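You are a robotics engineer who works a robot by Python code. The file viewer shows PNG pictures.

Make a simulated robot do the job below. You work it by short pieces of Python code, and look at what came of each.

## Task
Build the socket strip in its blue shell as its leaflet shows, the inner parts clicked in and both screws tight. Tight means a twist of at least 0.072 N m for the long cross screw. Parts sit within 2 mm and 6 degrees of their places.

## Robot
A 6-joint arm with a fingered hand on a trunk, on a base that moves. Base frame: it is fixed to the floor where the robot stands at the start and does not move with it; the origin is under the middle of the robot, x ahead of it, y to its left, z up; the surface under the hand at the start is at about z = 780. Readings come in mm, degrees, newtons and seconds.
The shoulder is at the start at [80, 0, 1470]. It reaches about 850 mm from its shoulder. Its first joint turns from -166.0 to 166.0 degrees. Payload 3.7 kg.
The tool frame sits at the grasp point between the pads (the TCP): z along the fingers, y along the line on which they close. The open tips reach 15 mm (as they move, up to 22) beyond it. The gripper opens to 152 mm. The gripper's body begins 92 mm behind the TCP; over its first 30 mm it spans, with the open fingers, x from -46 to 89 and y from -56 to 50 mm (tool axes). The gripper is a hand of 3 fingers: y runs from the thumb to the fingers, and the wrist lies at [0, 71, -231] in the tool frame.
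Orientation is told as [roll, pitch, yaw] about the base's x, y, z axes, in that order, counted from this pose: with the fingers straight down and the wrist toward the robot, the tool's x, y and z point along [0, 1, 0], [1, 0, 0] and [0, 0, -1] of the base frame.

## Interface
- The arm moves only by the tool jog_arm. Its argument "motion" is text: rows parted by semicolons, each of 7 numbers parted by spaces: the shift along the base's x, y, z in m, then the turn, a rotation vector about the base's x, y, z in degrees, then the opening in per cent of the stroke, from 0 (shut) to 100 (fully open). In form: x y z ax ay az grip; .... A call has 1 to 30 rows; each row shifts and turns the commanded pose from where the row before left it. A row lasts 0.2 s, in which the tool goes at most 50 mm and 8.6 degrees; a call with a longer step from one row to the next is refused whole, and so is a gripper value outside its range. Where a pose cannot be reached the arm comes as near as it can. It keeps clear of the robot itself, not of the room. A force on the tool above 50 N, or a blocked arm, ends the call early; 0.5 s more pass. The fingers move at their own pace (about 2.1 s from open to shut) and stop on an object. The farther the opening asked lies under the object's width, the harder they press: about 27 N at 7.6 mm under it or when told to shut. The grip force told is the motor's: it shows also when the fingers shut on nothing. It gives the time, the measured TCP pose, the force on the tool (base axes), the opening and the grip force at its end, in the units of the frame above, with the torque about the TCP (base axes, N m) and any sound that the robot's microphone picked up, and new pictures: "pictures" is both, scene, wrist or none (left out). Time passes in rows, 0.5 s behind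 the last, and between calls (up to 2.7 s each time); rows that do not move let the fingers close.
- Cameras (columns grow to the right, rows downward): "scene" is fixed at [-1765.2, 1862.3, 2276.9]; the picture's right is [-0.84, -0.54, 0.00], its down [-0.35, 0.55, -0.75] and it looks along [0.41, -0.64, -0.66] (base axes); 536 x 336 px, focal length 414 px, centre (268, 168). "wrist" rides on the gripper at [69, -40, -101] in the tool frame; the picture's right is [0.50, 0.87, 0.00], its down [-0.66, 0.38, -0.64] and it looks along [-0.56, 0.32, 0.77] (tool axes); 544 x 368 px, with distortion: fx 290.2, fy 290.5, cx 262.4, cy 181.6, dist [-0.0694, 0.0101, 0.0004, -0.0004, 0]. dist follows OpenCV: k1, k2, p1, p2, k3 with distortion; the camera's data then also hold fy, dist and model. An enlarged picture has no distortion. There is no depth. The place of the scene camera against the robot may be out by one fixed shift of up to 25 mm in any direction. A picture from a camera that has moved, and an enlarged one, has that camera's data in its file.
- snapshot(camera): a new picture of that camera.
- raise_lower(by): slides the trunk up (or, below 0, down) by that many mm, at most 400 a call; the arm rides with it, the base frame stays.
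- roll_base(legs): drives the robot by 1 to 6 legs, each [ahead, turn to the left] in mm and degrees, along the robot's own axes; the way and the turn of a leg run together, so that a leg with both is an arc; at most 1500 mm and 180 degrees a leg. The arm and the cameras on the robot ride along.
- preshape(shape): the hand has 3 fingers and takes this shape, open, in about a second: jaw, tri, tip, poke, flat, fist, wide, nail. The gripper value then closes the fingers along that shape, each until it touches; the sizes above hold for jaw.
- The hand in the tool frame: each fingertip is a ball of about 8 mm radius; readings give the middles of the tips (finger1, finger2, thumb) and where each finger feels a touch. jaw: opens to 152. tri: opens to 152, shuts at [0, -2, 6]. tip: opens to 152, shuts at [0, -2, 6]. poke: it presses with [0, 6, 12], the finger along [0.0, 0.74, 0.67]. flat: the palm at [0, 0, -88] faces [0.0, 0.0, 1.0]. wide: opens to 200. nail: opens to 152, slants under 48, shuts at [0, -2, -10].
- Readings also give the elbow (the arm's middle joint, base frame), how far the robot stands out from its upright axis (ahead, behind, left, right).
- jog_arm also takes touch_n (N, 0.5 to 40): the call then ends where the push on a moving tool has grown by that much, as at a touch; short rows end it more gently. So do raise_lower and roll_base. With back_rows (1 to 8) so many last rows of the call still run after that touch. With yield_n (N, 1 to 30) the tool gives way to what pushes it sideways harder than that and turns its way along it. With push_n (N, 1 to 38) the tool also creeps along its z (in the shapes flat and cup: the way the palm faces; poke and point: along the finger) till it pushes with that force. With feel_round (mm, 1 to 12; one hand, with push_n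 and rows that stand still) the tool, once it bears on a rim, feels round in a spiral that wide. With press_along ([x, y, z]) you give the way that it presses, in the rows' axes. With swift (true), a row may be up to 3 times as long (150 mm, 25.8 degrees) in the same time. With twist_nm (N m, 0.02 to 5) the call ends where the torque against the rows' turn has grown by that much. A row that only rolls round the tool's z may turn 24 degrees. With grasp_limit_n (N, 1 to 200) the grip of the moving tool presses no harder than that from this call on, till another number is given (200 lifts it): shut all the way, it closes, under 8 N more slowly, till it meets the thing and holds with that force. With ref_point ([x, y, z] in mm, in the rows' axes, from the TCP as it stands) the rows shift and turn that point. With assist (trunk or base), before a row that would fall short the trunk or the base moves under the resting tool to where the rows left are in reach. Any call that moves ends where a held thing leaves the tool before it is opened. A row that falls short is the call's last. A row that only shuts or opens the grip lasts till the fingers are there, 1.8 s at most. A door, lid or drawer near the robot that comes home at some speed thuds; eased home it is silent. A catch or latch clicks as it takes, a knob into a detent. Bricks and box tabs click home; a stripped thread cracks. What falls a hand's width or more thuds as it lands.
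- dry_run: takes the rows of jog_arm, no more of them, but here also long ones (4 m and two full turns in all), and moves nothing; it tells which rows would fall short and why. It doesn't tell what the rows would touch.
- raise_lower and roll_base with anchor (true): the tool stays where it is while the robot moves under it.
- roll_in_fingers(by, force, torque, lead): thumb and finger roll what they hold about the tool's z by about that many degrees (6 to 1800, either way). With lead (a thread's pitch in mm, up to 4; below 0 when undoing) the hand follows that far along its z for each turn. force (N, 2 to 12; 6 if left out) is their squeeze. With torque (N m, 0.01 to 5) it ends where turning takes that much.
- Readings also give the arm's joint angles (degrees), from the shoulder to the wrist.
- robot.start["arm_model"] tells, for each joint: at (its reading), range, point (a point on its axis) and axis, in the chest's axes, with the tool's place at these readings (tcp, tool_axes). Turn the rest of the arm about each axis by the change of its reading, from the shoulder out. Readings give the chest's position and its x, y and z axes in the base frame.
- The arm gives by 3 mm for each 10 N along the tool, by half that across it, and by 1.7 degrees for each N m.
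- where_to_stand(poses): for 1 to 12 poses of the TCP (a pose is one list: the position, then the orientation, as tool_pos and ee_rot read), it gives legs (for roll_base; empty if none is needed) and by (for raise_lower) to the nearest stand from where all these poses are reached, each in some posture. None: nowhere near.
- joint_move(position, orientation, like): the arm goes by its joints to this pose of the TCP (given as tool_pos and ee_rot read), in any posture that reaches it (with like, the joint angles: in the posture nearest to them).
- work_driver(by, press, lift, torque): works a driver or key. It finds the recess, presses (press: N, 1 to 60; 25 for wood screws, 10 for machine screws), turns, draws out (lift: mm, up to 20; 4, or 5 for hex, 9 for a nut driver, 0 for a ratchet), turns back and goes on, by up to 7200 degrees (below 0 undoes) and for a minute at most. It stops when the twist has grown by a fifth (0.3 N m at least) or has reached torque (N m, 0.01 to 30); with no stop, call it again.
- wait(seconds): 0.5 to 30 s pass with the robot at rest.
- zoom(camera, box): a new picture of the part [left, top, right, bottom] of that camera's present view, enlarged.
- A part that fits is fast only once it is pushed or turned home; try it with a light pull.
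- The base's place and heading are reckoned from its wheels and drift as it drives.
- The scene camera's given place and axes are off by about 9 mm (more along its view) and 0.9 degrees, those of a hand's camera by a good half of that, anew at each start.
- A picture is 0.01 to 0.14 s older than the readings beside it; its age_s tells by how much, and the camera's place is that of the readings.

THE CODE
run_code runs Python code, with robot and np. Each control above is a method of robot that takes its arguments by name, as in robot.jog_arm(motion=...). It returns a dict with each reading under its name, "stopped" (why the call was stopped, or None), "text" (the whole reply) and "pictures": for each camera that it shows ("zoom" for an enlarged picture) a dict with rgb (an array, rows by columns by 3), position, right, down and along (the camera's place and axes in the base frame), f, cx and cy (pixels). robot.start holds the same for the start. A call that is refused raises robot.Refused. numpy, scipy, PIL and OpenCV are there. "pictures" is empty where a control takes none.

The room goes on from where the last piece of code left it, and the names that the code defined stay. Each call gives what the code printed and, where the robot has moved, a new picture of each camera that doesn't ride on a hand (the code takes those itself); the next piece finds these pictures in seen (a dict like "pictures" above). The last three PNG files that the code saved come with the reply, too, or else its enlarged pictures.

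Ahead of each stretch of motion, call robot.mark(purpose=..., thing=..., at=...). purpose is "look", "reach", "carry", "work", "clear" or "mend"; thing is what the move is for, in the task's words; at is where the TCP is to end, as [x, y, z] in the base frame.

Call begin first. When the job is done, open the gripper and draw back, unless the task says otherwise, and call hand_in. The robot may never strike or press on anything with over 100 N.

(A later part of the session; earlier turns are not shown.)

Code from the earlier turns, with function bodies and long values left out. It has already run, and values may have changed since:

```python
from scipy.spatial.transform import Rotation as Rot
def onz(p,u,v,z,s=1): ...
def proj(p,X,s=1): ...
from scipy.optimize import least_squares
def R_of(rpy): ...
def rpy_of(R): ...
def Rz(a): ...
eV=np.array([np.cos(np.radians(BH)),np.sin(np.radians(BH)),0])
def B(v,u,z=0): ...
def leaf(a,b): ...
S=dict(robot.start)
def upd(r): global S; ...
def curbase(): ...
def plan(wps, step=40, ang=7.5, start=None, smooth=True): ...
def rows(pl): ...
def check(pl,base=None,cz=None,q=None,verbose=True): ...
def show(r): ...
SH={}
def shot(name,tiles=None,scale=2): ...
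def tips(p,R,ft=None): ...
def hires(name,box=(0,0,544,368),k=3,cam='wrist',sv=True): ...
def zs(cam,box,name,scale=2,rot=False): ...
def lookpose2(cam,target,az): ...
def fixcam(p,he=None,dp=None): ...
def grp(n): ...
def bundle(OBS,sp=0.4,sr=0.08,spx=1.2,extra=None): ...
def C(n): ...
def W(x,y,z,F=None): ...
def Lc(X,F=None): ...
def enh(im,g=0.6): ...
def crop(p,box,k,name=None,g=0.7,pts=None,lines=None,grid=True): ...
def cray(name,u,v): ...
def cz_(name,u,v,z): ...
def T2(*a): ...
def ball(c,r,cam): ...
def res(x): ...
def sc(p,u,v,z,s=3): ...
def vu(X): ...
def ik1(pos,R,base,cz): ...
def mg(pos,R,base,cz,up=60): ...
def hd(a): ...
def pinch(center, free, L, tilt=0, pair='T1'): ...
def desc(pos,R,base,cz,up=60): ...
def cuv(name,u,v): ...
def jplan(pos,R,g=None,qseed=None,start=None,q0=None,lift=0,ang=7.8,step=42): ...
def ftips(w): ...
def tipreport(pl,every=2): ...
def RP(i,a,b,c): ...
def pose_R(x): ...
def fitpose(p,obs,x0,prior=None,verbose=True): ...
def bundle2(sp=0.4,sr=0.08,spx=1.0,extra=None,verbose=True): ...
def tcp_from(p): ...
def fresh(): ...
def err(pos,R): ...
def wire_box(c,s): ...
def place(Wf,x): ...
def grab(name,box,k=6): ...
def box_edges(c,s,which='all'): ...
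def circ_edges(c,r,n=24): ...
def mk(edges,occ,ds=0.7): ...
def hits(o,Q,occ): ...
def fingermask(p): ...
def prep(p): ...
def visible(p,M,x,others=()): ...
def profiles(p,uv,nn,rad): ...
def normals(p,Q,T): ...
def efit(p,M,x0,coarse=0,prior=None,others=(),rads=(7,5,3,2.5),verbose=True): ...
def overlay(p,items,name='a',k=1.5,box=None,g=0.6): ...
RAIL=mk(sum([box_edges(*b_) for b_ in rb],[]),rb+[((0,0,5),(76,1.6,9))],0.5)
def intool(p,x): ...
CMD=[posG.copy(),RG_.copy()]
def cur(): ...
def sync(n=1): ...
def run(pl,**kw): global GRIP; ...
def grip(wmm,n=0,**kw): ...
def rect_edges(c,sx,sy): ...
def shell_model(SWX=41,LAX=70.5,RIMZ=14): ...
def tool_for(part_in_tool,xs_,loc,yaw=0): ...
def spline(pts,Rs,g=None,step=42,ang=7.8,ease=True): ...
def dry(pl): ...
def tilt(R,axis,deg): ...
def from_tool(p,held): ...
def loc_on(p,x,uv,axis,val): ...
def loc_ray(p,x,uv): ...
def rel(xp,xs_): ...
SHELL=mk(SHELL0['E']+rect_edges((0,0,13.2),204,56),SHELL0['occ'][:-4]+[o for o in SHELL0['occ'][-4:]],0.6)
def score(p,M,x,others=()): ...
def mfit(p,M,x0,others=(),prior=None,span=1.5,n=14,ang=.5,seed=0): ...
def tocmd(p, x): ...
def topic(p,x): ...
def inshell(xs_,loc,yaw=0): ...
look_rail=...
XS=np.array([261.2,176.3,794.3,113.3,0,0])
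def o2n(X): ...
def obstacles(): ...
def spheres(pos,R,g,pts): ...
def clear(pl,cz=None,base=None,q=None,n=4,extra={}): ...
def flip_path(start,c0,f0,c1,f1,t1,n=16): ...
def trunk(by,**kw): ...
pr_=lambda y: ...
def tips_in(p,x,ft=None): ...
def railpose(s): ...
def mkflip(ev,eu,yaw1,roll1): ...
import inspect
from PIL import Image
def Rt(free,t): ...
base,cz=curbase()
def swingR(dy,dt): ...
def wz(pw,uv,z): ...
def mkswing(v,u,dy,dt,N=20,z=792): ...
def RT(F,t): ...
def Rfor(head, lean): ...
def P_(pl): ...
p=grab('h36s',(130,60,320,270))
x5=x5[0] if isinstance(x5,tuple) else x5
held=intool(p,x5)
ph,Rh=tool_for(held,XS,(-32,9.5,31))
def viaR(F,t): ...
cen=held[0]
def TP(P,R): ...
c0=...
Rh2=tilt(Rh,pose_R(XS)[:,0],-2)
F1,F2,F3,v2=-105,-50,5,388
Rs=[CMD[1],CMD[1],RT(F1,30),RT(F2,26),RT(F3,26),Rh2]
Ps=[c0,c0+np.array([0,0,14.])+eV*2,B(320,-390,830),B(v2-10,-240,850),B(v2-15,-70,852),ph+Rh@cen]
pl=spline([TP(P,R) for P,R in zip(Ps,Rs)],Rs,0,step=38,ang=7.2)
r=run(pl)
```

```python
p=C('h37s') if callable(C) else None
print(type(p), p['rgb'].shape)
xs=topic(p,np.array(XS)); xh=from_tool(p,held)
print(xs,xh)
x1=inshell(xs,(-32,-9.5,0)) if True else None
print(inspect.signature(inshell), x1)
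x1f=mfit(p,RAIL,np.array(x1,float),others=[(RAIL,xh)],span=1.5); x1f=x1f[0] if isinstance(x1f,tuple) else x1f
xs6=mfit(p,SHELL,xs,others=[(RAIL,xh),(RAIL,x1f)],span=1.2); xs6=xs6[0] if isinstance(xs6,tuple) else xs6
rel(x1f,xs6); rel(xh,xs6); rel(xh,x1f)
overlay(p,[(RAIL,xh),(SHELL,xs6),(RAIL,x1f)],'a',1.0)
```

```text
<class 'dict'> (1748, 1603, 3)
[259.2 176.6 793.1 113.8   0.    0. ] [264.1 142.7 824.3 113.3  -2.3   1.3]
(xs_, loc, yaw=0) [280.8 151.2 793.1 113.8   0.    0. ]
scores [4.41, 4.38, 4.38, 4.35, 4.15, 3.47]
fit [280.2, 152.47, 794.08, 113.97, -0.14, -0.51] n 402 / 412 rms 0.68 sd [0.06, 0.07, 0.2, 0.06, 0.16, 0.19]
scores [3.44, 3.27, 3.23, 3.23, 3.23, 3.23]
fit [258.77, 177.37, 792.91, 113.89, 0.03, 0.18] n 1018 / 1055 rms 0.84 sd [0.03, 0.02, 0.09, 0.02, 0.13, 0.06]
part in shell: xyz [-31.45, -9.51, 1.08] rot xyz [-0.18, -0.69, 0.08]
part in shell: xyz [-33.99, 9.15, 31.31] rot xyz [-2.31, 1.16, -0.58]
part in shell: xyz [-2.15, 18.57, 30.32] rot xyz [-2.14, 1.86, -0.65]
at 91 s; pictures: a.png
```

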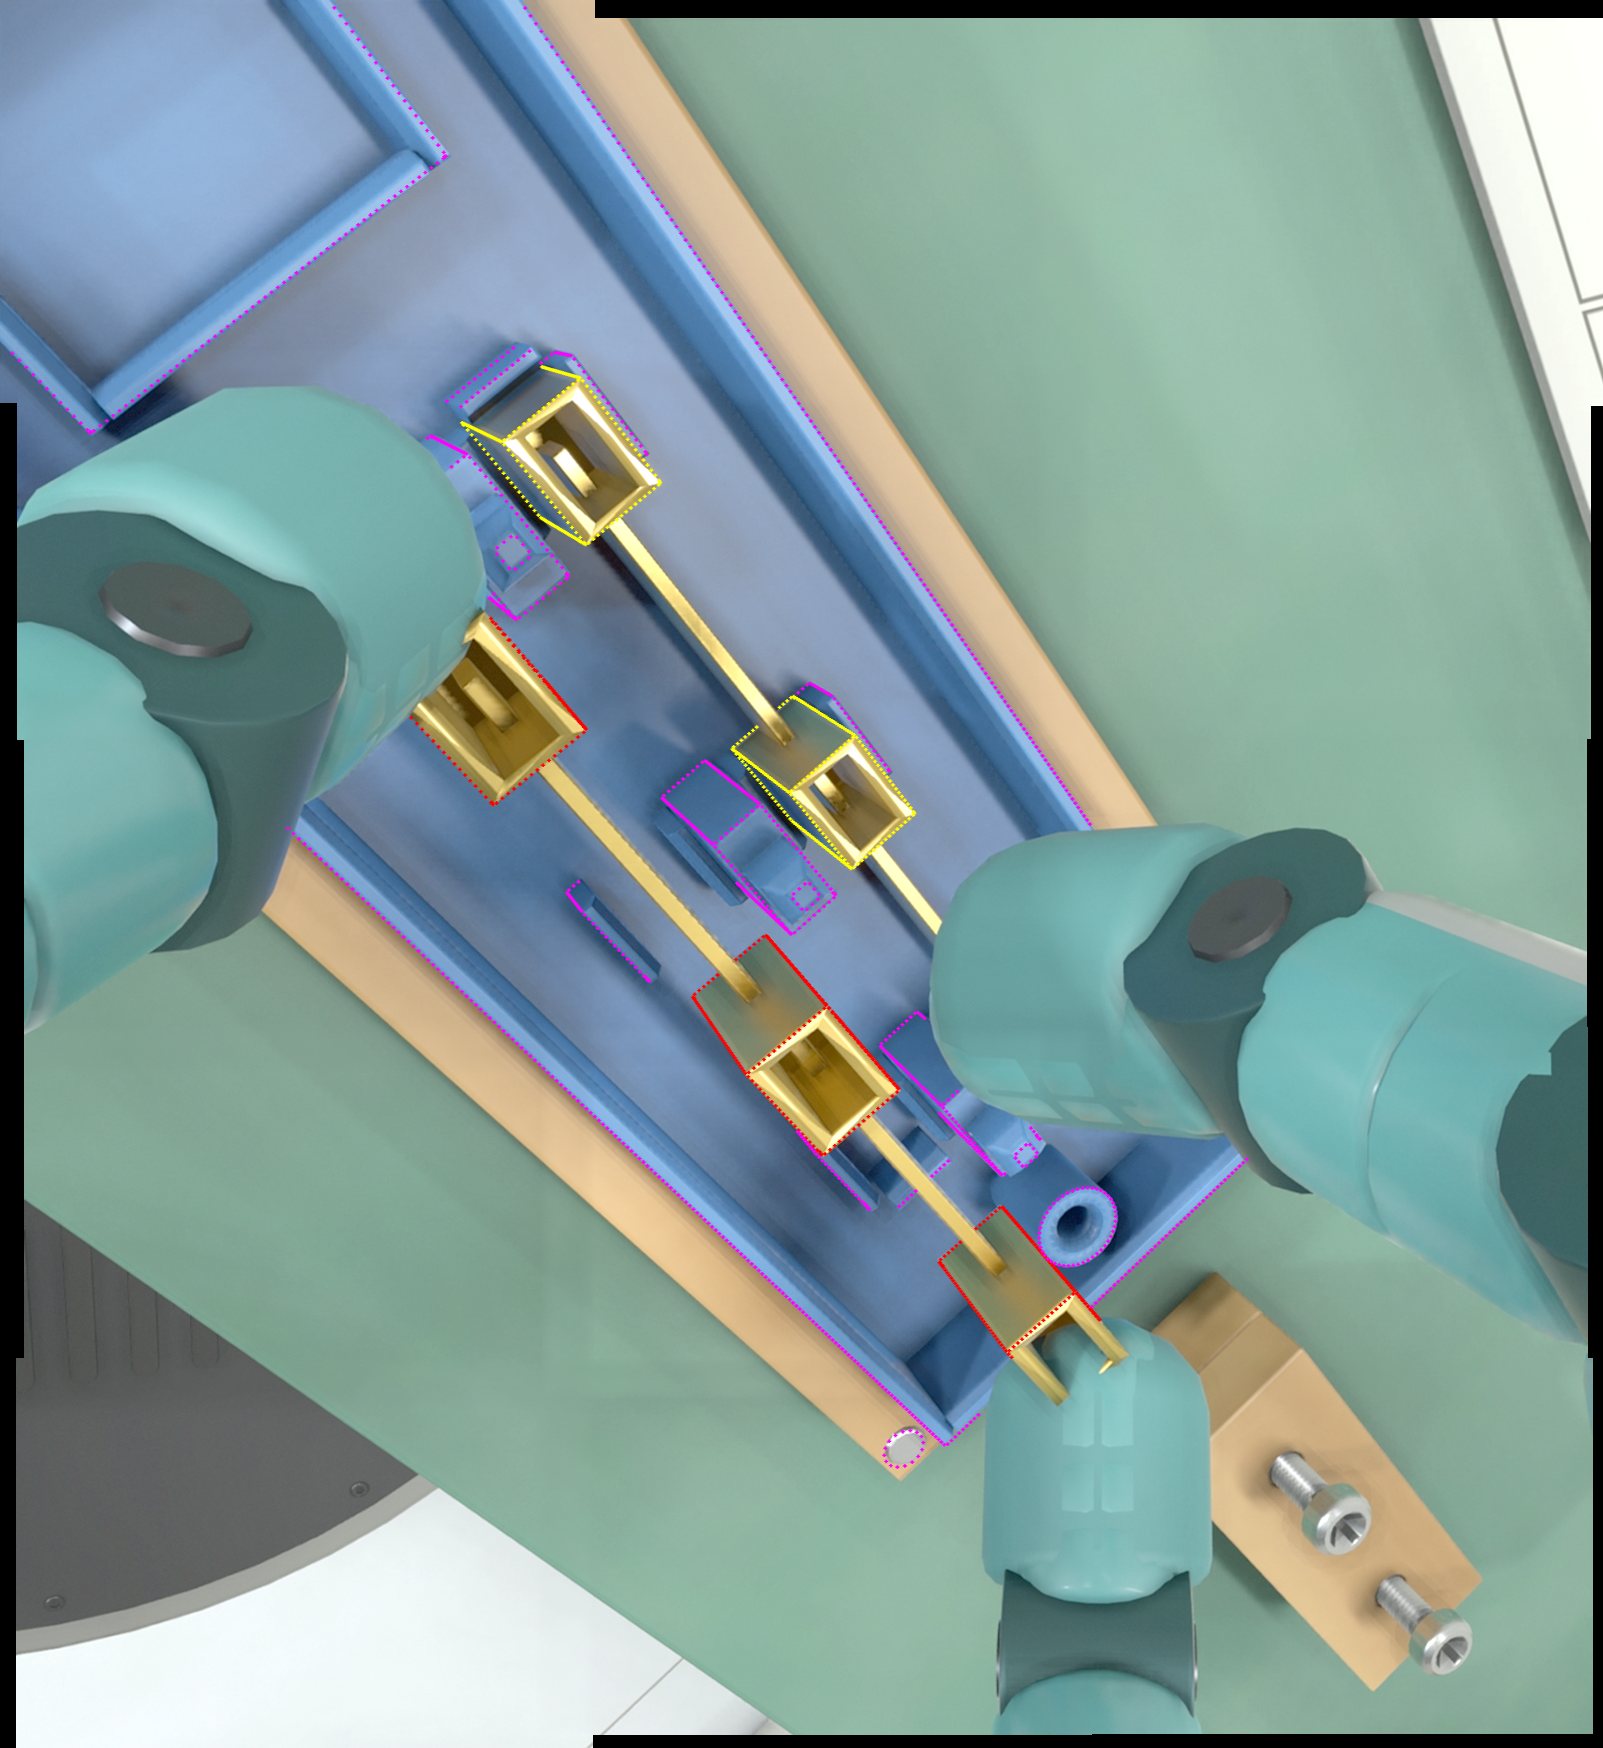

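```python
def U(x): return np.array(x[0] if isinstance(x,tuple) else x,float)
PLACED=[(RAIL,(-32,-9.5,0.3),0)]
def look(name,M,box,k=0.8,fitheld=True,span=1.5,show_=True):
    global XS,held
    p=grab(name,box)
    xs=topic(p,np.array(XS)); xh=from_tool(p,held)
    if fitheld: xh=U(efit(p,M,xh)); held=intool(p,xh)
    oth=[(M,xh)]+[(m,np.array(inshell(xs,l,y),float)) for m,l,y in PLACED]
    xs=U(mfit(p,SHELL,xs,others=oth,span=span))
    rel(xh,xs); XS=tocmd(p,xs); print('XS',np.round(XS,2).tolist())
    if show_: overlay(p,[(M,xh),(SHELL,xs)],'a',k)
    return p,xh,xs
XS=tocmd(p,xs6)
def goal(loc,yaw=0,roll=0):
    Rp=pose_R(XS)@Rz(yaw)@Rot.from_euler('x',roll,degrees=True).as_matrix()
    R=Rp@held[1].T; P=XS[:3]+pose_R(XS)@np.array(loc,float)
    return P-R@held[0],R
a,R=goal((-32,9.5,20),roll=-2); b,R=goal((-32,9.5,9),roll=-2)
pl=P_([((CMD[0]+a)/2+(a-CMD[0])*np.array([.25,.25,0]),R,0),(a,R,0),((a+b)/2,R,0),(b+[0,0,2],R,0),(b,R,0)])
robot.mark(purpose='carry',thing='second contact rail',at=[float(v) for v in b.round()])
r=run(pl,touch_n=5)
p,xh,xs=look('h38s',RAIL,(90,20,345,300))
```

```text
{'stopped': None, 'time_s': 92.8, 'tool_pos': [283.5, 152.0, 833.1], 'ee_rot': [28.4, -15.7, -40.3], 'force': [-0.3, -0.3, 0.3], 'ft_torque': [0.0, -0.01, 0.02], 'grip_width': 70.3, 'grip_force': 7.0, 'joint angles': [-95.5, -24.1, 0.0, 111.4, 16.3, -56.2, 96.8]}
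   fingertips: [[-4.0, -1.3, 0.5], [-49.7, 27.6, 5.7], [0.5, -55.9, 5.8]]
   touch: [-, [-46.8, 23.3, 6.0], [-3.1, -51.4, 6.2]]
   joints allow a turn about the tool's z of: [30.0, -100.0]
  reading-cmd vuz [ 0.9 -0.5 -1.1]
h38s (1748, 1603, 3) 15 tiles axes spread 0.0
fit [264.06, 144.55, 802.14, 113.85, -2.12, -0.51] n 457 / 460 rms 0.48 sd [0.07, 0.14, 0.24, 0.03, 0.12, 0.16]
scores [3.78, 3.77, 3.72, 3.65, 3.64, 3.32]
fit [259.13, 177.25, 794.23, 113.43, 0.99, -0.22] n 957 / 996 rms 0.81 sd [0.03, 0.02, 0.07, 0.02, 0.12, 0.05]
part in shell: xyz [-31.93, 8.62, 7.88] rot xyz [-3.1, -0.28, 0.43]
XS [259.42, 177.31, 794.72, 113.18, 1.21, -0.43]
at 93 s; pictures: scene, a.png
```

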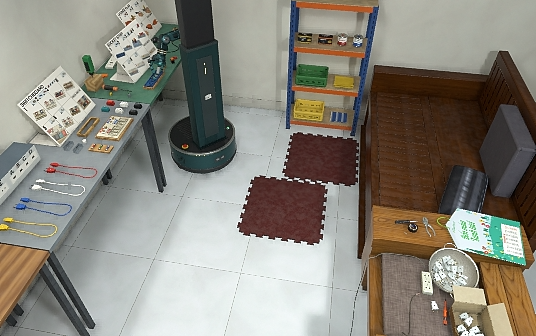

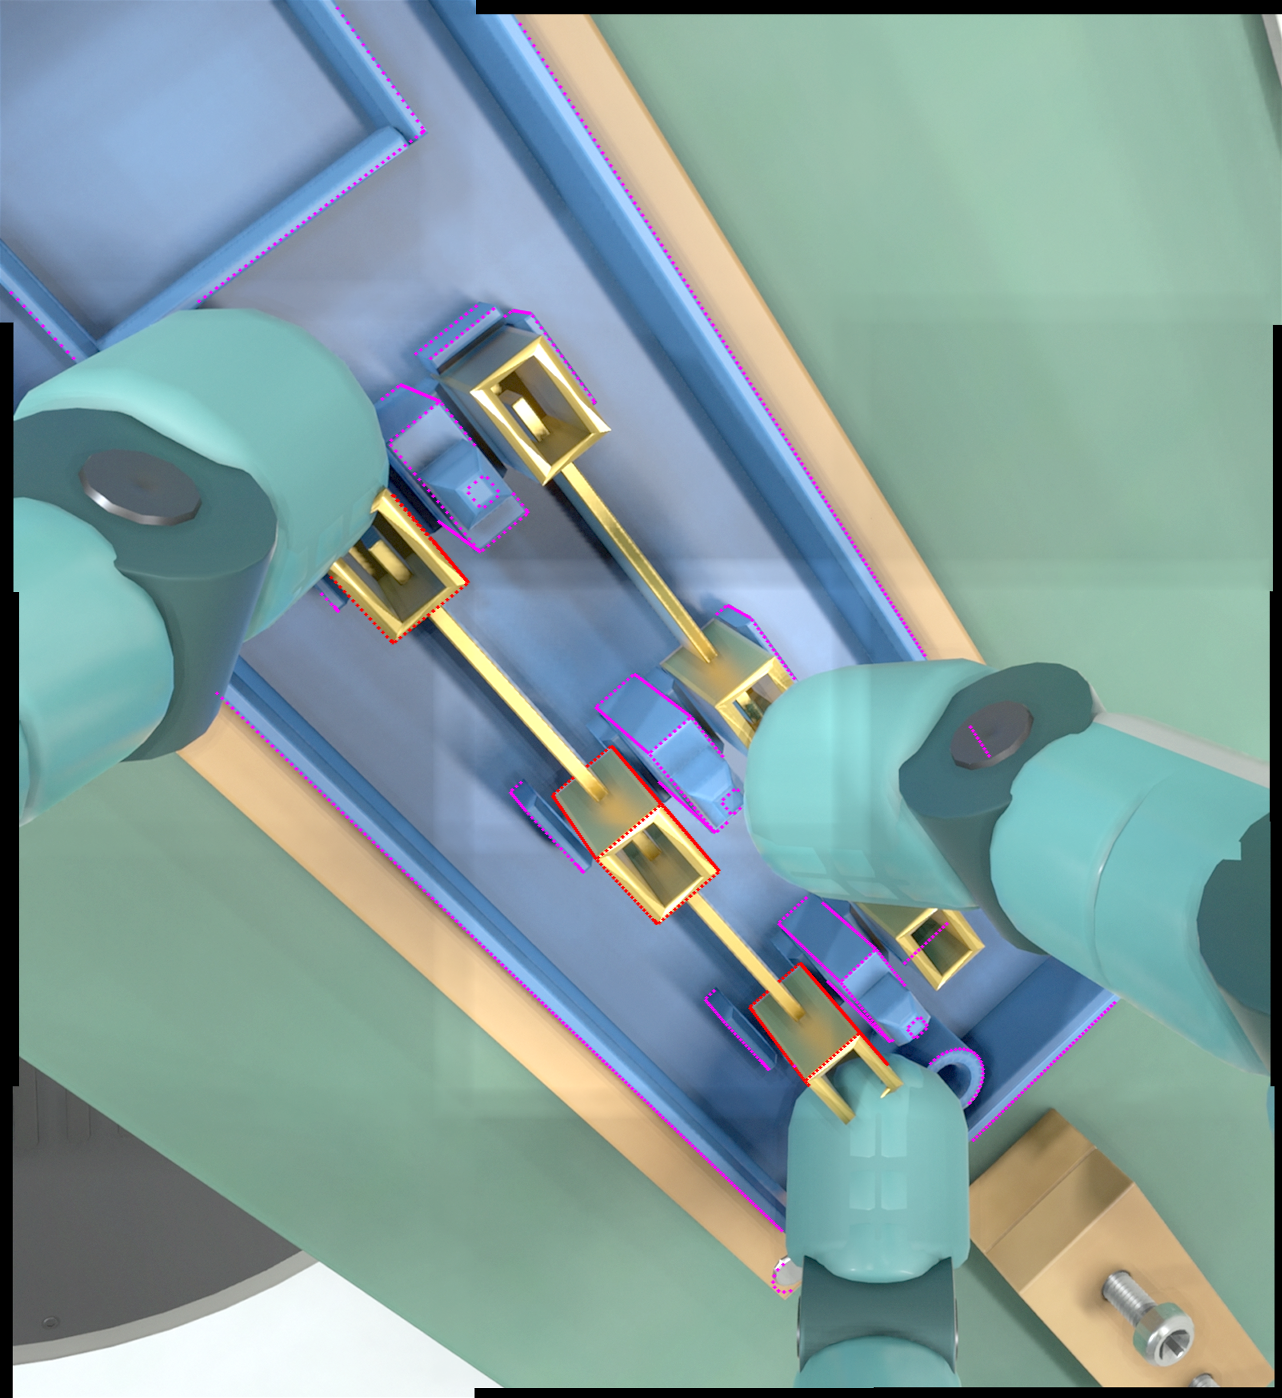

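```python
Rs_=pose_R([0,0,0,XS[3],0,0]); pos,R=CMD[0].copy(),CMD[1].copy()
R=Rz(-0.3)@R
c=CMD[0]+CMD[1]@held[0]
pl=P_([(c+Rs_@np.array([0,dy,-dz])-R@held[0],R,0) for dy,dz in ((0.6,2),(0.8,4),(0.8,6),(0.8,7.5),(0.8,8.7),(0.8,9.8),(0.8,10.6))])
robot.mark(purpose='work',thing='second contact rail',at=[float(v) for v in pl[-1][0].round()])
r=run(pl,touch_n=7)
print(r['text'][-300:])
p,xh,xs=look('h39s',RAIL,(90,20,345,300))
```

```text
{'stopped': None, 'time_s': 94.7, 'tool_pos': [282.8, 152.6, 826.1], 'ee_rot': [28.4, -15.6, -40.7], 'force': [-0.5, -0.3, 5.2], 'ft_torque': [-0.04, 0.08, 0.08], 'grip_width': 70.6, 'grip_force': 6.6, 'joint angles': [-95.6, -23.8, 0.0, 109.5, 16.6, -54.4, 96.7]}
   fingertips: [[-3.4, -2.4, 1.1], [-49.7, 27.6, 5.7], [0.5, -55.9, 5.8]]
   touch: [[-10.2, -6.4, 1.4], [-45.7, 23.1, 7.0], [-3.2, -52.4, 7.3]]
   joints allow a turn about the tool's z of: [30.0, -110.0]
   heard: snap
  reading-cmd vuz [1.3 0.4 2.5]
e tool's z of: [30.0, -110.0]
trunk travel left (down, up): [-781.0, 59.0]
robot x, y, heading: [110.6, -59.6, -19.9]
stands out: [268.0, 268.0, 316.0, 304.0]
chest position: [107.7, -61.4, 1421.1]
chest axes: [[0.9401, -0.3409, 0.0001], [0.3409, 0.9401, 0.0004], [-0.0003, -0.0004, 1.0]]
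heard: snap
h39s (1748, 1603, 3) 15 tiles axes spread 0.0
fit [264.29, 143.77, 795.84, 113.57, -1.55, -0.44] n 453 / 465 rms 0.81 sd [0.08, 0.15, 0.26, 0.03, 0.13, 0.18]
scores [2.86, 2.67, 2.36, 2.34, 2.29, 2.19]
fit [260.07, 176.36, 795.45, 113.32, 0.66, -0.33] n 896 / 966 rms 0.83 sd [0.03, 0.02, 0.07, 0.02, 0.13, 0.05]
part in shell: xyz [-31.59, 9.04, 0.47] rot xyz [-2.2, -0.11, 0.25]
XS [259.21, 176.92, 792.12, 113.24, 0.83, -0.43]
at 95 s; pictures: scene, a.png
```

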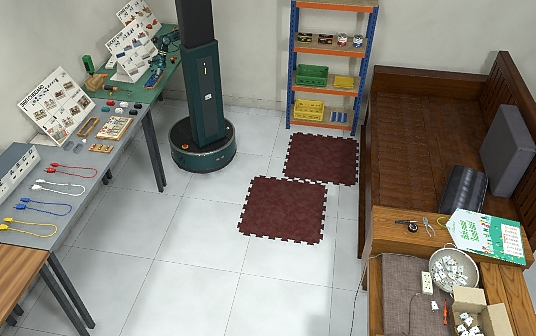

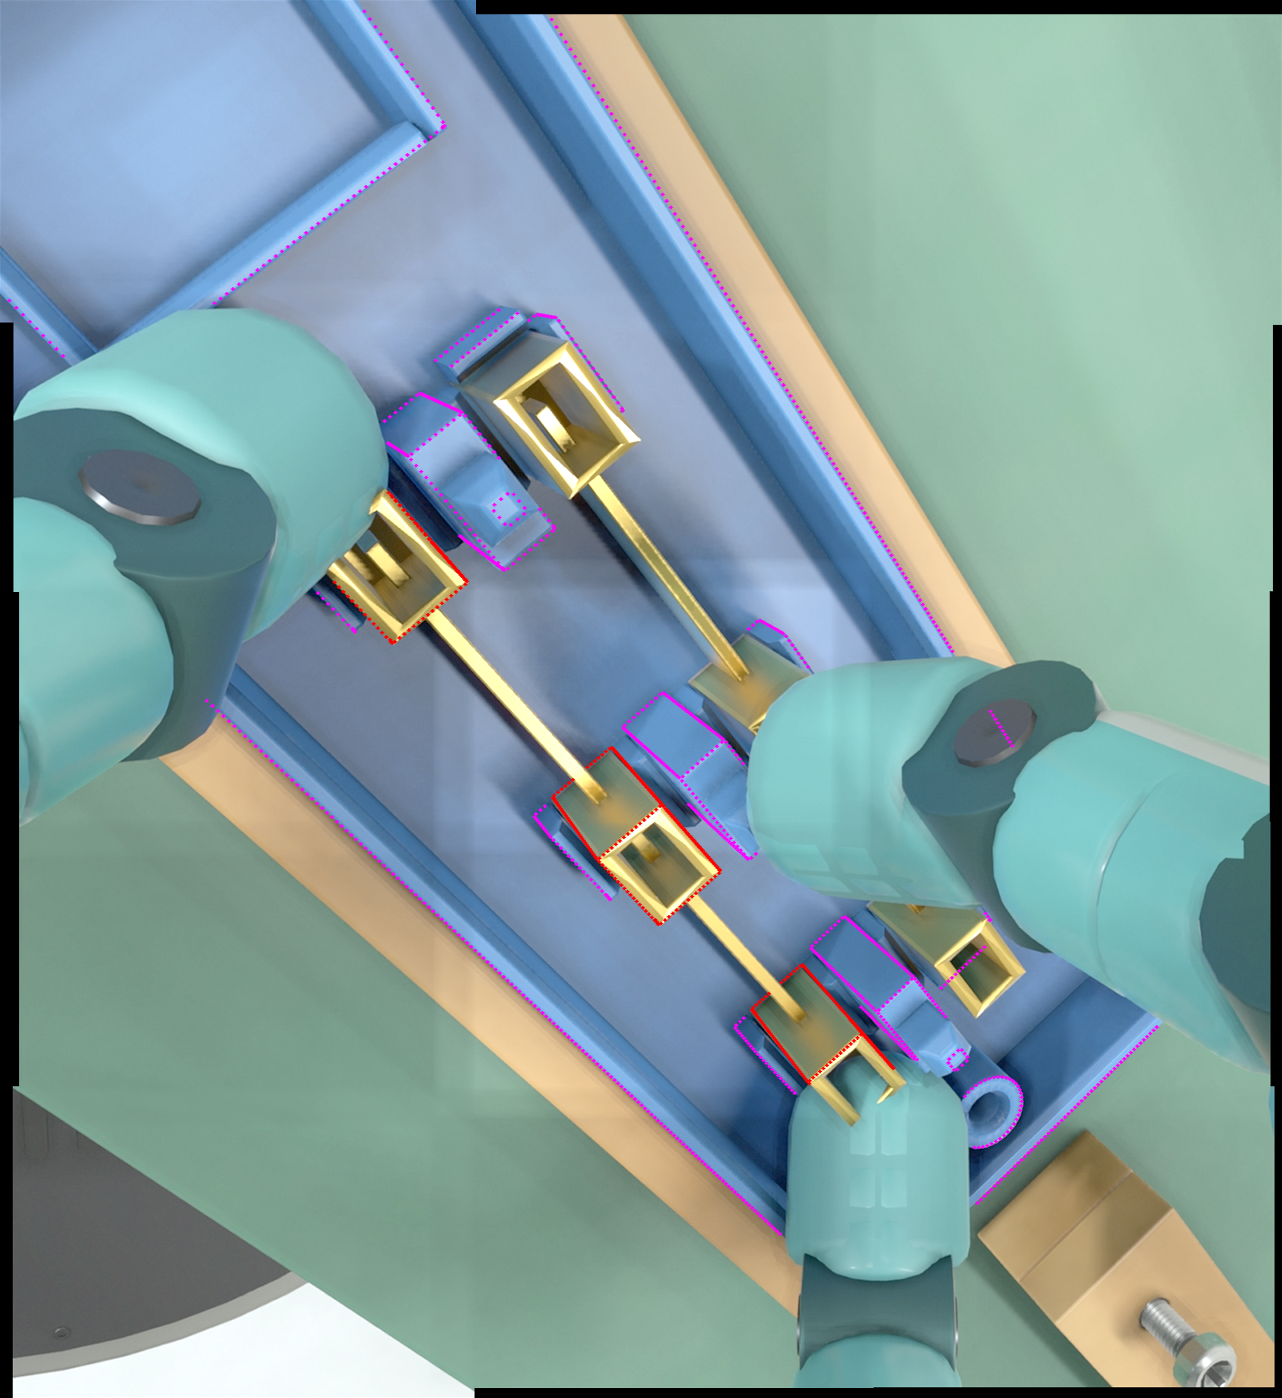

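```python
XS=np.array(XS); XS[2]=794.3; XS[4:]=0
PLACED=[(RAIL,(-32,-9.5,0.3),0),(RAIL,(-32,9.5,0.3),0)]
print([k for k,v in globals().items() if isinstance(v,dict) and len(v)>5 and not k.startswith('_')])
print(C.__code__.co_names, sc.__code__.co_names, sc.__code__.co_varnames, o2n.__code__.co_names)
lampP=o2n(np.array([257,410,781.])); print(lampP,vu(lampP))
ps=robot.snapshot(camera='scene')['pictures']['scene']
print(proj(ps,lampP))
z=robot.zoom(camera='scene',box=[80,70,170,130])['pictures']['zoom']
Image.fromarray(z['rgb']).resize((z['rgb'].shape[1]*2,z['rgb'].shape[0]*2),Image.LANCZOS).save('a.png')
```

```text
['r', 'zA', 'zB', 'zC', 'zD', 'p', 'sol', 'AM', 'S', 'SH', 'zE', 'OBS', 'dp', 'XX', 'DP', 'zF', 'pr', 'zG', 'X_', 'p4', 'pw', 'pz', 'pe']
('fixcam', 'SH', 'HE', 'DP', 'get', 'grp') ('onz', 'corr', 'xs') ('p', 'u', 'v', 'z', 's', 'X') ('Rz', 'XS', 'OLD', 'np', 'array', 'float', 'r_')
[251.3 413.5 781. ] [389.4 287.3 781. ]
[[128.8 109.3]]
at 95 s; pictures: a.png
```

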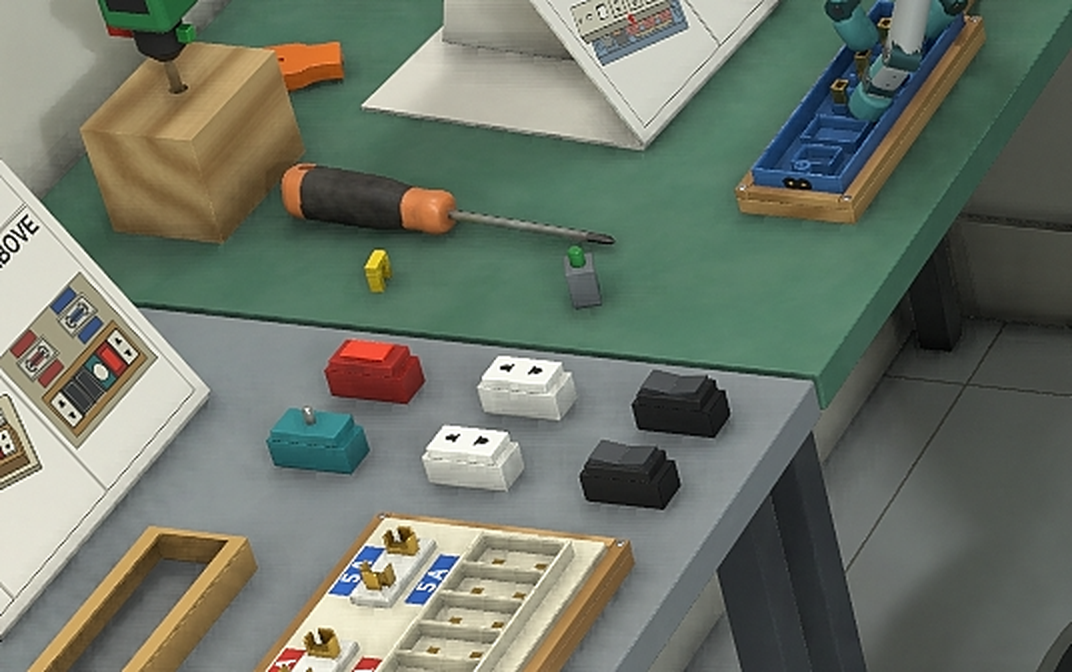

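```python
z=robot.zoom(camera='scene',box=[119,84,139,100])['pictures']['zoom']
print(z['rgb'].shape)
im=z['rgb']; Image.fromarray(im).resize((im.shape[1]*2,im.shape[0]*2),Image.BICUBIC).save('a.png')
print(list(SH.keys()))
for k in SH:
    try:
        q=C(k); 
        for nm,P in (('lampold',np.array([257,410,790.])),('lampnew',lampP+[0,0,9])):
            uv=proj(q,P)[0]; d=(P-q['position'])@q['along']
            if d>0 and 0<uv[0]<q['rgb'].shape[1] and 0<uv[1]<q['rgb'].shape[0]: print(k,nm,uv.round(),round(d),round(q['f']))
    except Exception as ex: print(k,ex)
```

```text
(336, 536, 3)
['h0', 'h1', 'a', 'b', 'c', 'h2', 'h2s', 'h3', 'h3s', 'h3a', 'h3b', 'h4', 'h4s', 'h5', 'h5s', 'h5a', 'h6', 'h6s', 'h7s', 'h8s', 'h9s', 'h10s', 'h11s', 'h12s', 'h13s', 'h14s', 'h15s', 'h16s', 'h16a', 'h17s', 'h18s', 'h19s', 'h20s', 'h21s', 'h22s', 'h23s', 'h24s', 'h25s', 'h26s', 'h27s', 'h28s', 'h29s', 'h30s', 'h30e', 'h31s', 'h32s', 'h33s', 'h34s', 'h35s', 'h36s', 'h37s', 'h38s', 'h39s']
h2 lampold [1354.  953.] 388 871
h2 lampnew [1369.  954.] 389 871
h30e lampold [ 20. 906.] 813 871
h30e lampnew [ 24. 909.] 816 871
at 95 s; pictures: a.png
```

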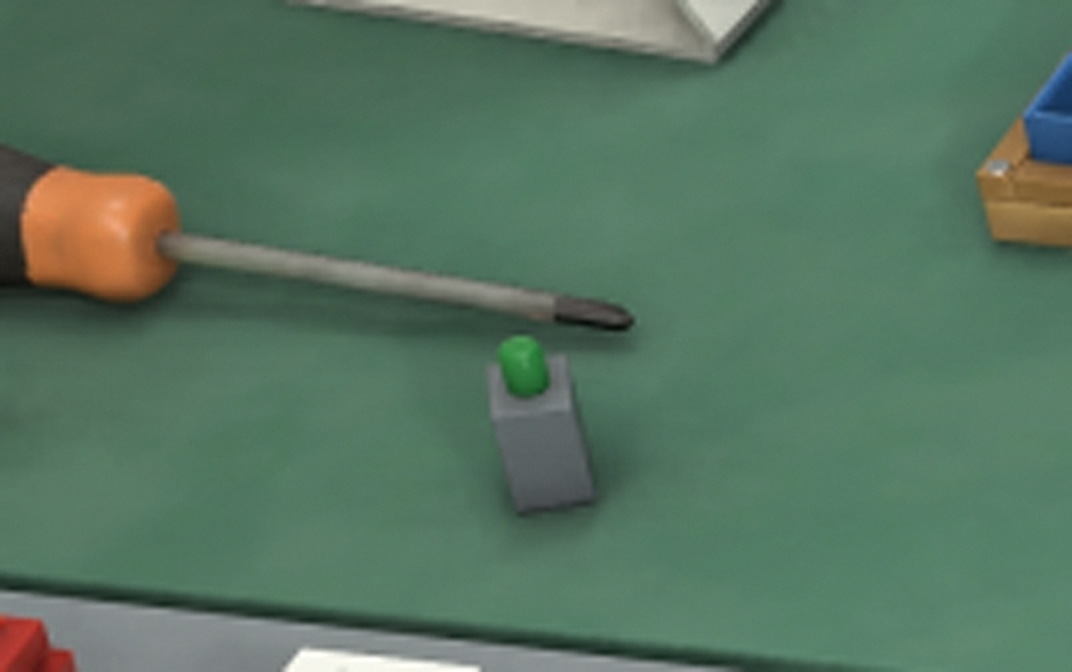

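```python
for uv,zz in [((515,514),781),((596,503),781),((493,418),805),((572,408),805),((487,368),805),((565,356),805)]:
    print(uv, np.round(sc(z,uv[0],uv[1],zz,2),1))
q=C('h2'); crop(q,(1314,903,1404,993),9,'a')
```

```text
(515, 514) [-3145.5  4736.8   781. ]
(596, 503) [-3117.9  4712.3   781. ]
(493, 418) [-3124.6  4733.9   805. ]
(572, 408) [-3097.9  4709.6   805. ]
(487, 368) [-3124.3  4754.7   805. ]
(565, 356) [-3097.7  4731.3   805. ]
at 95 s; pictures: a.png
```

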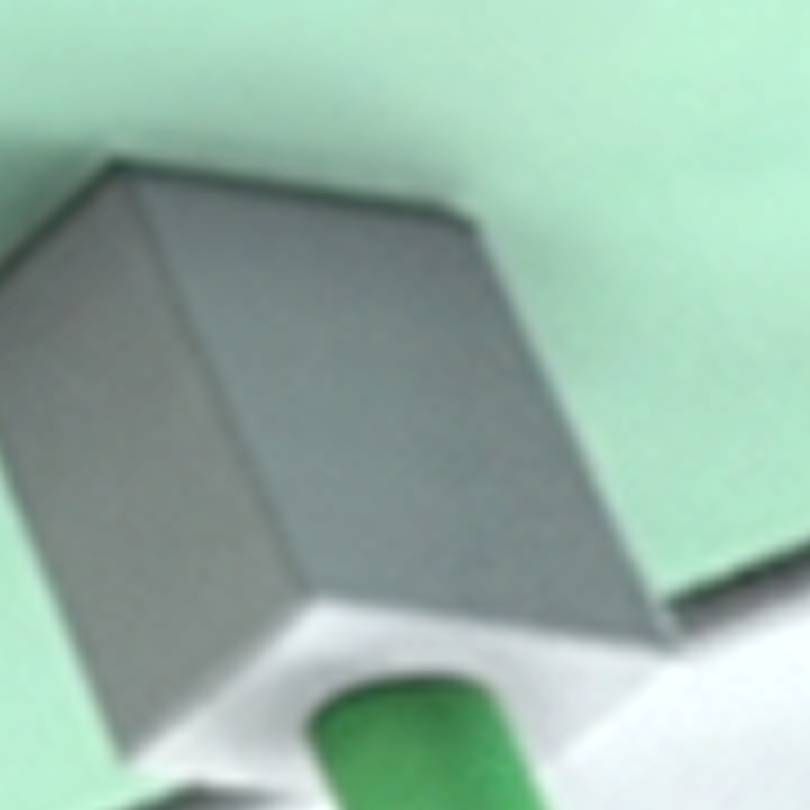

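```python
def c2p(u,v): return cuv('a',u,v)
print(c2p(118,160))
q=C('h2')
def pz_(q,uv,z): 
    return onz(q,uv[0],uv[1],z)
uvs={'b0':(118,160),'b1':(472,213),'t0':(315,598),'t1':(683,645),'t2':(128,760)}
uvs={k:(1314+v[0]/9,903+v[1]/9) for k,v in uvs.items()}
b0=pz_(q,uvs['b0'],781); b1=pz_(q,uvs['b1'],781); print(b0,b1,np.linalg.norm(b1-b0),np.degrees(np.arctan2(*(b1-b0)[1::-1])))
for h in (22,24,26,28):
    t=[pz_(q,uvs[k],781+h) for k in ('t0','t1','t2')]
    print(h,(t[0]-b0).round(1),np.linalg.norm(t[1]-t[0]).round(1),np.linalg.norm(t[2]-t[0]).round(1),np.degrees(np.arctan2(*(t[1]-t[0])[1::-1])).round(1),np.degrees(np.arctan2(*(t[2]-t[0])[1::-1])).round(1),((t[1]+t[2])/2).round(1))
P=[onz(z,a/2,b/2,zz) for (a,b),zz in [((515,514),781),((596,503),781),((493,418),805),((572,408),805),((487,368),805),((565,356),805)]]
print(np.round(P,1)); 
for i,j in ((0,1),(2,3),(4,5),(2,4),(3,5)): d=P[j]-P[i]; print(np.linalg.norm(d).round(1),np.degrees(np.arctan2(d[1],d[0])).round(1))
```

```text
[1326.7  920.3]
[262.4 394.5 781. ] [247.6 407.1 781. ] 19.43049231749291 139.7012766999397
22 [-0.3  1.4 22. ] 19.1 16.1 141.1 50.0 [259.9 408.  803. ]
24 [-0.1 -2.9 24. ] 18.9 15.9 141.1 50.0 [260.1 403.6 805. ]
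26 [ 0.1 -7.2 26. ] 18.7 15.8 141.1 50.0 [260.3 399.2 807. ]
28 [  0.3 -11.5  28. ] 18.5 15.6 141.1 50.0 [260.5 394.8 809. ]
[[363.8 312.  781. ]
 [352.6 299.4 781. ]
 [362.8 312.1 805. ]
 [351.7 300.1 805. ]
 [379.3 298.4 805. ]
 [369.  285.9 805. ]]
16.8 -132.0
16.3 -132.9
16.2 -129.6
21.5 -39.7
22.4 -39.5
at 95 s; pictures: none, as the robot has not moved
```

```python
base,cz=curbase()
lampP=o2n(np.array([260,407,781.])); print(lampP)
def tst(pos,rpy,base_=None,cz_=None):
    q,e,pts=ik1(np.array(pos,float),R_of(np.array(rpy,float)),base_ or base,cz_ or cz)
    return np.delete(q,2).round().astype(int).tolist(),round(float(e),1)
Xs=pose_R(XS)
pL=XS[:3]+Xs@np.array([70.5,0,24.5]); pS=XS[:3]+Xs@np.array([41,0,25])
for c in (1420,1470):
    print(c,'lamp pick',tst(lampP+[0,0,24.5],(0,0,50),cz_=c),'hover',tst(lampP+[0,0,70],(0,0,50),cz_=c))
    for y in (113.3,-66.7): print(' lamp place',y,tst(pL,(0,0,y),cz_=c),tst(pL+[0,0,40],(0,0,y),cz_=c))
    print(' switch place',tst(pS,(0,0,113.3),cz_=c),tst(pS+[0,0,40],(0,0,113.3),cz_=c))
swP=o2n(np.array([327,-85,781.])); print(swP)
for k in SH:
    q=C(k)
    for nm,P in (('old',np.array([327,-85,800.])),('new',swP+[0,0,19])):
        uv=proj(q,P)[0]; d=(P-q['position'])@q['along']
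        if d>0 and 0<uv[0]<q['rgb'].shape[1] and 0<uv[1]<q['rgb'].shape[0]: print(k,nm,uv.round(),round(d),round(q['f']))
```

```text
[254.3 410.6 781. ]
Traceback (most recent call last):
  File "code116", line 9, in <module>
    print(c,'lamp pick',tst(lampP+[0,0,24.5],(0,0,50),cz_=c),'hover',tst(lampP+[0,0,70],(0,0,50),cz_=c))
                        ~~~^^^^^^^^^^^^^^^^^^^^^^^^^^^^^^^^^
  File "code116", line 4, in tst
    q,e,pts=ik1(np.array(pos,float),R_of(np.array(rpy,float)),base_ or base,cz_ or cz)
    ^^^^^^^
ValueError: not enough values to unpack (expected 3, got 2)
at 95 s; pictures: none, as the robot has not moved
```

```python
def tst(pos,rpy,base_=None,cz_=None):
    q,e=ik1(np.array(pos,float),R_of(np.array(rpy,float)),base_ or base,cz_ or cz)[:2]
    return np.delete(q,2).round().astype(int).tolist(),round(float(e),1)
for c in (1420,1470):
    print(c,'lamp pick',tst(lampP+[0,0,24.5],(0,0,50),cz_=c),'hover',tst(lampP+[0,0,70],(0,0,50),cz_=c))
    for y in (113.3,-66.7): print(' lamp place',y,tst(pL,(0,0,y),cz_=c),tst(pL+[0,0,40],(0,0,y),cz_=c))
    print(' switch place',tst(pS,(0,0,113.3),cz_=c),tst(pS+[0,0,40],(0,0,113.3),cz_=c))
swP=o2n(np.array([327,-85,781.])); print(swP)
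for k in SH:
    q=C(k)
    for nm,P in (('old',np.array([327,-85,800.])),('new',swP+[0,0,19])):
        uv=proj(q,P)[0]; d=(P-q['position'])@q['along']
        if d>0 and 0<uv[0]<q['rgb'].shape[1] and 0<uv[1]<q['rgb'].shape[0]: print(k,nm,uv.round(),round(d),round(q['f']))
```

```text
1420 lamp pick ([-98, 48, 14, 18, -87, 23], 51.8) hover ([-98, 52, 14, 18, -94, 25], 34.5)
 lamp place 113.3 ([-107, 19, 62, -19, -115, -31], 20.3) ([-105, 14, 75, -20, -115, -36], 52.9)
 lamp place -66.7 ([-94, -4, 95, 27, -61, 134], 0.0) ([-94, -4, 104, 26, -69, 139], 0.0)
 switch place ([-104, 12, 73, -21, -115, -34], 26.7) ([-103, 6, 87, -22, -115, -39], 55.5)
1470 lamp pick ([-99, 44, 14, 18, -80, 22], 73.7) hover ([-98, 48, 14, 18, -87, 23], 53.7)
 lamp place 113.3 ([-107, 22, 49, -17, -108, -26], 0.0) ([-107, 19, 61, -19, -115, -30], 11.8)
 lamp place -66.7 ([-94, -2, 82, 31, -52, 128], 0.0) ([-94, -3, 93, 28, -60, 133], 0.0)
 switch place ([-105, 16, 59, -19, -111, -29], 0.0) ([-104, 13, 70, -20, -115, -33], 18.8)
[326.8 -80.6 781. ]
h0 old [708. 816.] 158 871
h0 new [717. 803.] 156 871
h4 old [1482.  427.] 253 871
h4 new [1487.  437.] 256 871
h30e old [104. 837.] 359 871
h30e new [101. 838.] 363 871
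at 95 s; pictures: none, as the robot has not moved
```

```python
crop(C('h0'),(558,666,858,966),3,'a'); crop(C('h4'),(1382,327,1582,527),4.5,'b')
```

```text
at 95 s; pictures: a.png, b.png
```

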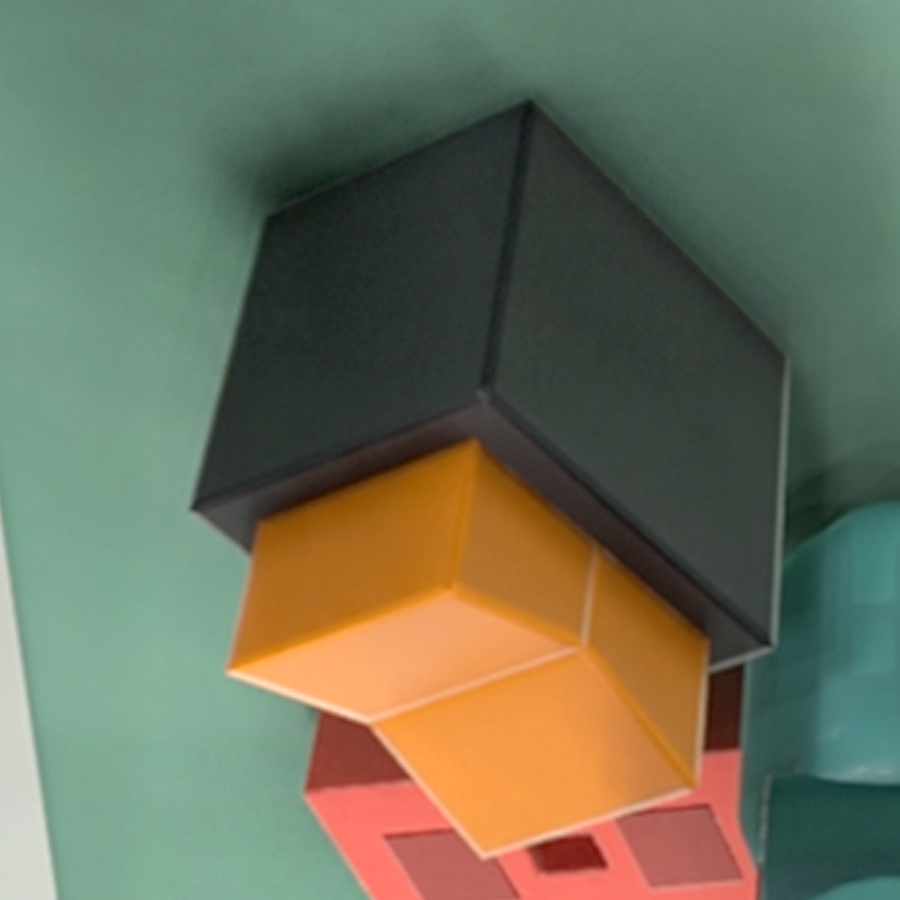

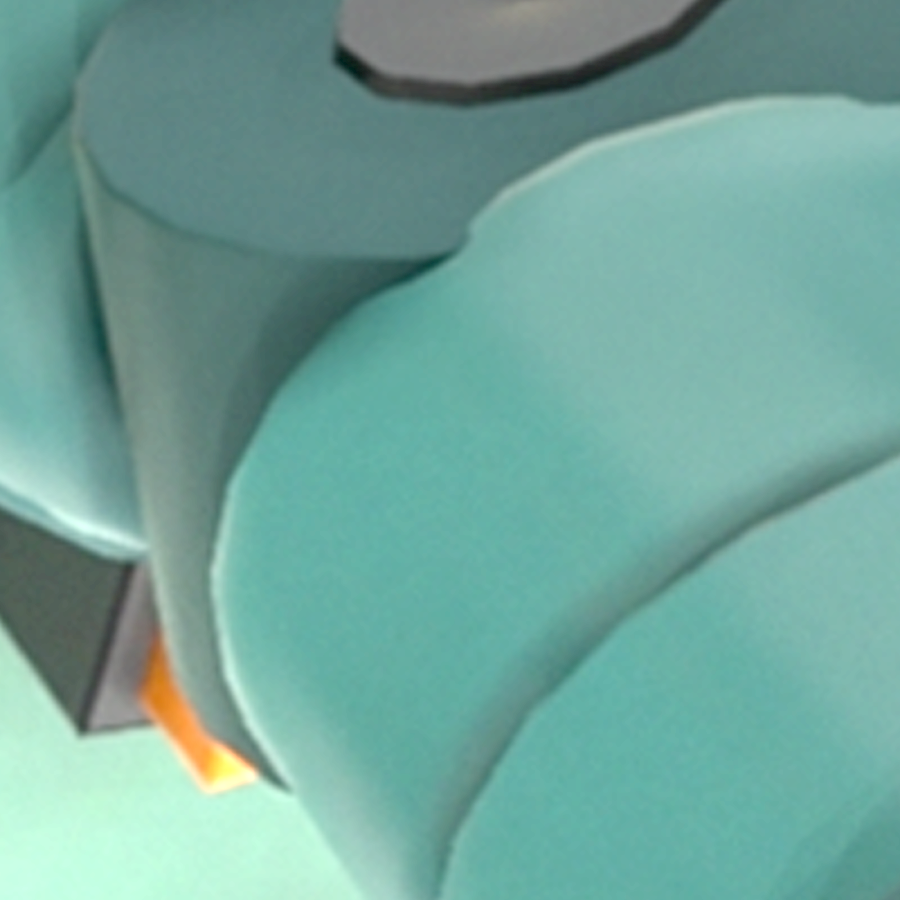

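```python
q=C('h0')
cl={'b0':(529,99),'b1':(267,218),'b2':(788,355),'t0':(485,397),'t1':(191,511),'t2':(774,650),'r0':(453,590),'r1':(228,671),'r2':(693,790),'r3':(484,857),'m0':(582,650),'m1':(373,722),'s0':(475,437),'s1':(259,521)}
cl={k:np.array([558+v[0]/3,666+v[1]/3]) for k,v in cl.items()}
def swpts(x):
    cx,cy,yaw,a,b,h,ra,rb,rh,rm=x
    L={'b0':(a,b,0),'b1':(-a,b,0),'b2':(a,-b,0),'t0':(a,b,h),'t1':(-a,b,h),'t2':(a,-b,h),'r0':(ra,rb,rh),'r1':(-ra,rb,rh),'r2':(ra,-rb,rh),'r3':(-ra,-rb,rh),'m0':(ra,0,rm),'m1':(-ra,0,rm),'s0':(ra,rb,h),'s1':(-ra,rb,h)}
    return L
for sg in (1,-1):
  for y0 in (0,90,180,270):
    def res_(x):
        L=swpts(x); return np.concatenate([proj(q,np.array([x[0],x[1],781])+Rz(x[2])@(np.array(L[k])*[sg,1,1]))[0]-cl[k] for k in cl])
    s=least_squares(res_,[327,-85,y0,11,15,23,8,12,33,30])
    if s.cost<30: print(sg,s.x.round(1),round(s.cost,1))
```

```text
1 [332.7 -90.6  61.3  10.9  15.   23.1   7.9  12.1  33.1  30.2] 4.5
1 [332.7 -90.6  61.3  10.9  15.   23.1   7.9  12.1  33.1  30.2] 4.5
1 [332.7 -90.6 241.3 -10.9 -15.   23.1  -7.9 -12.1  33.1  30.2] 4.5
-1 [332.7 -90.6  61.3 -10.9  15.   23.1  -7.9  12.1  33.1  30.2] 4.5
-1 [332.7 -90.6  61.3 -10.9  15.   23.1  -7.9  12.1  33.1  30.2] 4.5
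-1 [332.7 -90.6 241.3  10.9 -15.   23.1   7.9 -12.1  33.1  30.2] 4.5
at 95 s; pictures: none, as the robot has not moved
```

```python
swP=o2n(np.array([332.7,-90.6,781.])); print(swP,vu(swP))
for bs in (base,(base[0]-100*np.cos(np.radians(base[2])),base[1]-100*np.sin(np.radians(base[2])),base[2])):
  for c in (1420,):
    print('base',np.round(bs),c)
    for y in (-130,-70,-10,170,110): print(' lamp pick',y,tst(lampP+[0,0,24.5],(0,0,y),bs,c),tst(lampP+[0,0,70],(0,0,y),bs,c))
    for y in (-126.7,-66.7,-6.7,53.3,173.3): print(' lamp place',y,tst(pL,(0,0,y),bs,c),tst(pL+[0,0,40],(0,0,y),bs,c))
    for y in (61.3,-118.7,-58.7,121.3,181.3,1.3): print(' sw pick',y,tst(swP+[0,0,25],(0,0,y),bs,c),tst(swP+[0,0,70],(0,0,y),bs,c))
    for y in (113.3,-6.7,-126.7): print(' sw place',y,tst(pS,(0,0,y),bs,c),tst(pS+[0,0,40],(0,0,y),bs,c))
```

```text
[332.6 -86.2 781. ] [ 275.  -205.9  781. ]
base [110. -62. -20.] 1420
 lamp pick -130 ([-107, 31, 42, -34, -44, -125], 0.0) ([-107, 27, 59, -28, -56, -134], 0.0)
 lamp pick -70 ([-98, 30, 44, 30, -43, 131], 0.0) ([-98, 27, 60, 25, -54, 139], 0.0)
 lamp pick -10 ([-94, 46, 14, 43, -67, 64], 20.7) ([-94, 50, 14, 42, -73, 68], 1.7)
 lamp pick 170 ([-109, 46, 14, -42, -69, -61], 23.5) ([-110, 50, 14, -41, -75, -65], 4.7)
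 lamp pick 110 ([-105, 48, 14, -16, -88, -20], 53.0) ([-105, 52, 14, -16, -95, -22], 35.8)
 lamp place -126.7 ([-109, -4, 96, -26, -60, -138], 0.0) ([-109, -4, 104, -24, -68, -142], 0.0)
 lamp place -66.7 ([-94, -4, 95, 27, -61, 134], 0.0) ([-94, -4, 104, 26, -69, 139], 0.0)
 lamp place -6.7 ([-90, 8, 82, 39, -98, 79], 0.0) ([-90, 7, 91, 40, -105, 85], 0.0)
 lamp place 53.3 ([-98, 20, 60, 17, -115, 28], 22.2) ([-99, 15, 73, 19, -115, 33], 55.3)
 lamp place 173.3 ([-114, 7, 82, -40, -97, -82], 0.0) ([-114, 7, 92, -41, -103, -87], 0.0)
 sw pick 61.3 ([-39, -18, 105, -28, -115, -48], 3.8) ([-34, -22, 117, -30, -115, -56], 24.3)
 sw pick -118.7 ([7, -28, 111, 40, -84, 87], 0.0) ([7, -29, 122, 40, -91, 93], 0.0)
 sw pick -58.7 ([-3, -18, 105, 28, -115, 48], 4.0) ([-8, -22, 117, 30, -115, 56], 24.5)
 sw pick 121.3 ([-50, -28, 111, -40, -84, -87], 0.0) ([-50, -29, 122, -40, -91, -93], 0.0)
 sw pick 181.3 ([-17, -36, 115, 6, -39, 172], 3.7) ([-16, -38, 125, 6, -47, 172], 4.4)
 sw pick 1.3 ([-21, -19, 103, 0, -115, 0], 37.9) ([-21, -26, 116, 0, -115, 0], 61.3)
 sw place 113.3 ([-104, 12, 73, -21, -115, -34], 26.7) ([-103, 6, 87, -22, -115, -39], 55.5)
 sw place -6.7 ([-86, 4, 86, 39, -101, 77], 0.0) ([-86, 4, 95, 40, -108, 83], 0.0)
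 sw place -126.7 ([-106, -8, 100, -24, -59, -141], 0.0) ([-106, -9, 109, -22, -67, -144], 0.0)
base [ 16. -28. -20.] 1420
 lamp pick -130 ([-94, 26, 51, -23, -42, -144], 0.0) ([-94, 23, 66, -19, -53, -150], 0.0)
 lamp pick -70 ([-85, 30, 45, 36, -50, 117], 0.0) ([-85, 26, 61, 31, -61, 126], 0.0)
 lamp pick -10 ([-83, 46, 14, 39, -73, 57], 21.9) ([-83, 50, 14, 38, -80, 60], 3.3)
 lamp pick 170 ([-99, 45, 14, -45, -64, -69], 9.6) ([-99, 39, 38, -41, -79, -82], 0.0)
 lamp pick 110 ([-95, 48, 14, -22, -87, -29], 43.2) ([-95, 52, 14, -22, -94, -31], 25.7)
 lamp place -126.7 ([-88, -6, 98, -12, -53, -162], 0.0) ([-88, -7, 107, -11, -62, -164], 0.0)
 lamp place -66.7 ([-74, -2, 93, 35, -72, 115], 0.0) ([-74, -2, 102, 34, -79, 120], 0.0)
 lamp place -6.7 ([-74, 11, 78, 36, -107, 66], 0.0) ([-74, 10, 88, 38, -114, 71], 0.0)
 lamp place 53.3 ([-83, 25, 49, 7, -115, 11], 31.4) ([-83, 42, 22, 6, -115, 10], 57.9)
 lamp place 173.3 ([-97, 3, 88, -40, -87, -95], 0.0) ([-97, 2, 97, -40, -93, -101], 0.0)
 sw pick 61.3 ([-26, -3, 92, -34, -111, -61], 0.0) ([-25, -5, 103, -36, -115, -68], 11.2)
 sw pick -118.7 ([4, -11, 100, 40, -86, 93], 0.0) ([4, -12, 110, 40, -93, 99], 0.0)
 sw pick -58.7 ([-3, -1, 89, 28, -115, 48], 9.5) ([-5, -6, 102, 29, -115, 54], 35.5)
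 sw pick 121.3 ([-28, -15, 103, -38, -74, -107], 0.0) ([-28, -15, 113, -37, -81, -113], 0.0)
 sw pick 181.3 ([-9, -20, 107, 10, -48, 164], 0.0) ([-9, -21, 117, 9, -57, 166], 0.0)
 sw pick 1.3 ([-14, -2, 86, -5, -115, -9], 42.1) ([-13, -9, 101, -6, -115, -11], 70.8)
 sw place 113.3 ([-89, 10, 78, -30, -115, -51], 5.7) ([-88, 6, 89, -31, -115, -57], 32.0)
 sw place -6.7 ([-70, 8, 82, 35, -111, 63], 0.0) ([-70, 7, 91, 37, -115, 69], 9.4)
 sw place -126.7 ([-83, -10, 101, -8, -52, -168], 0.0) ([-83, -10, 110, -7, -61, -169], 0.0)
at 95 s; pictures: none, as the robot has not moved
```

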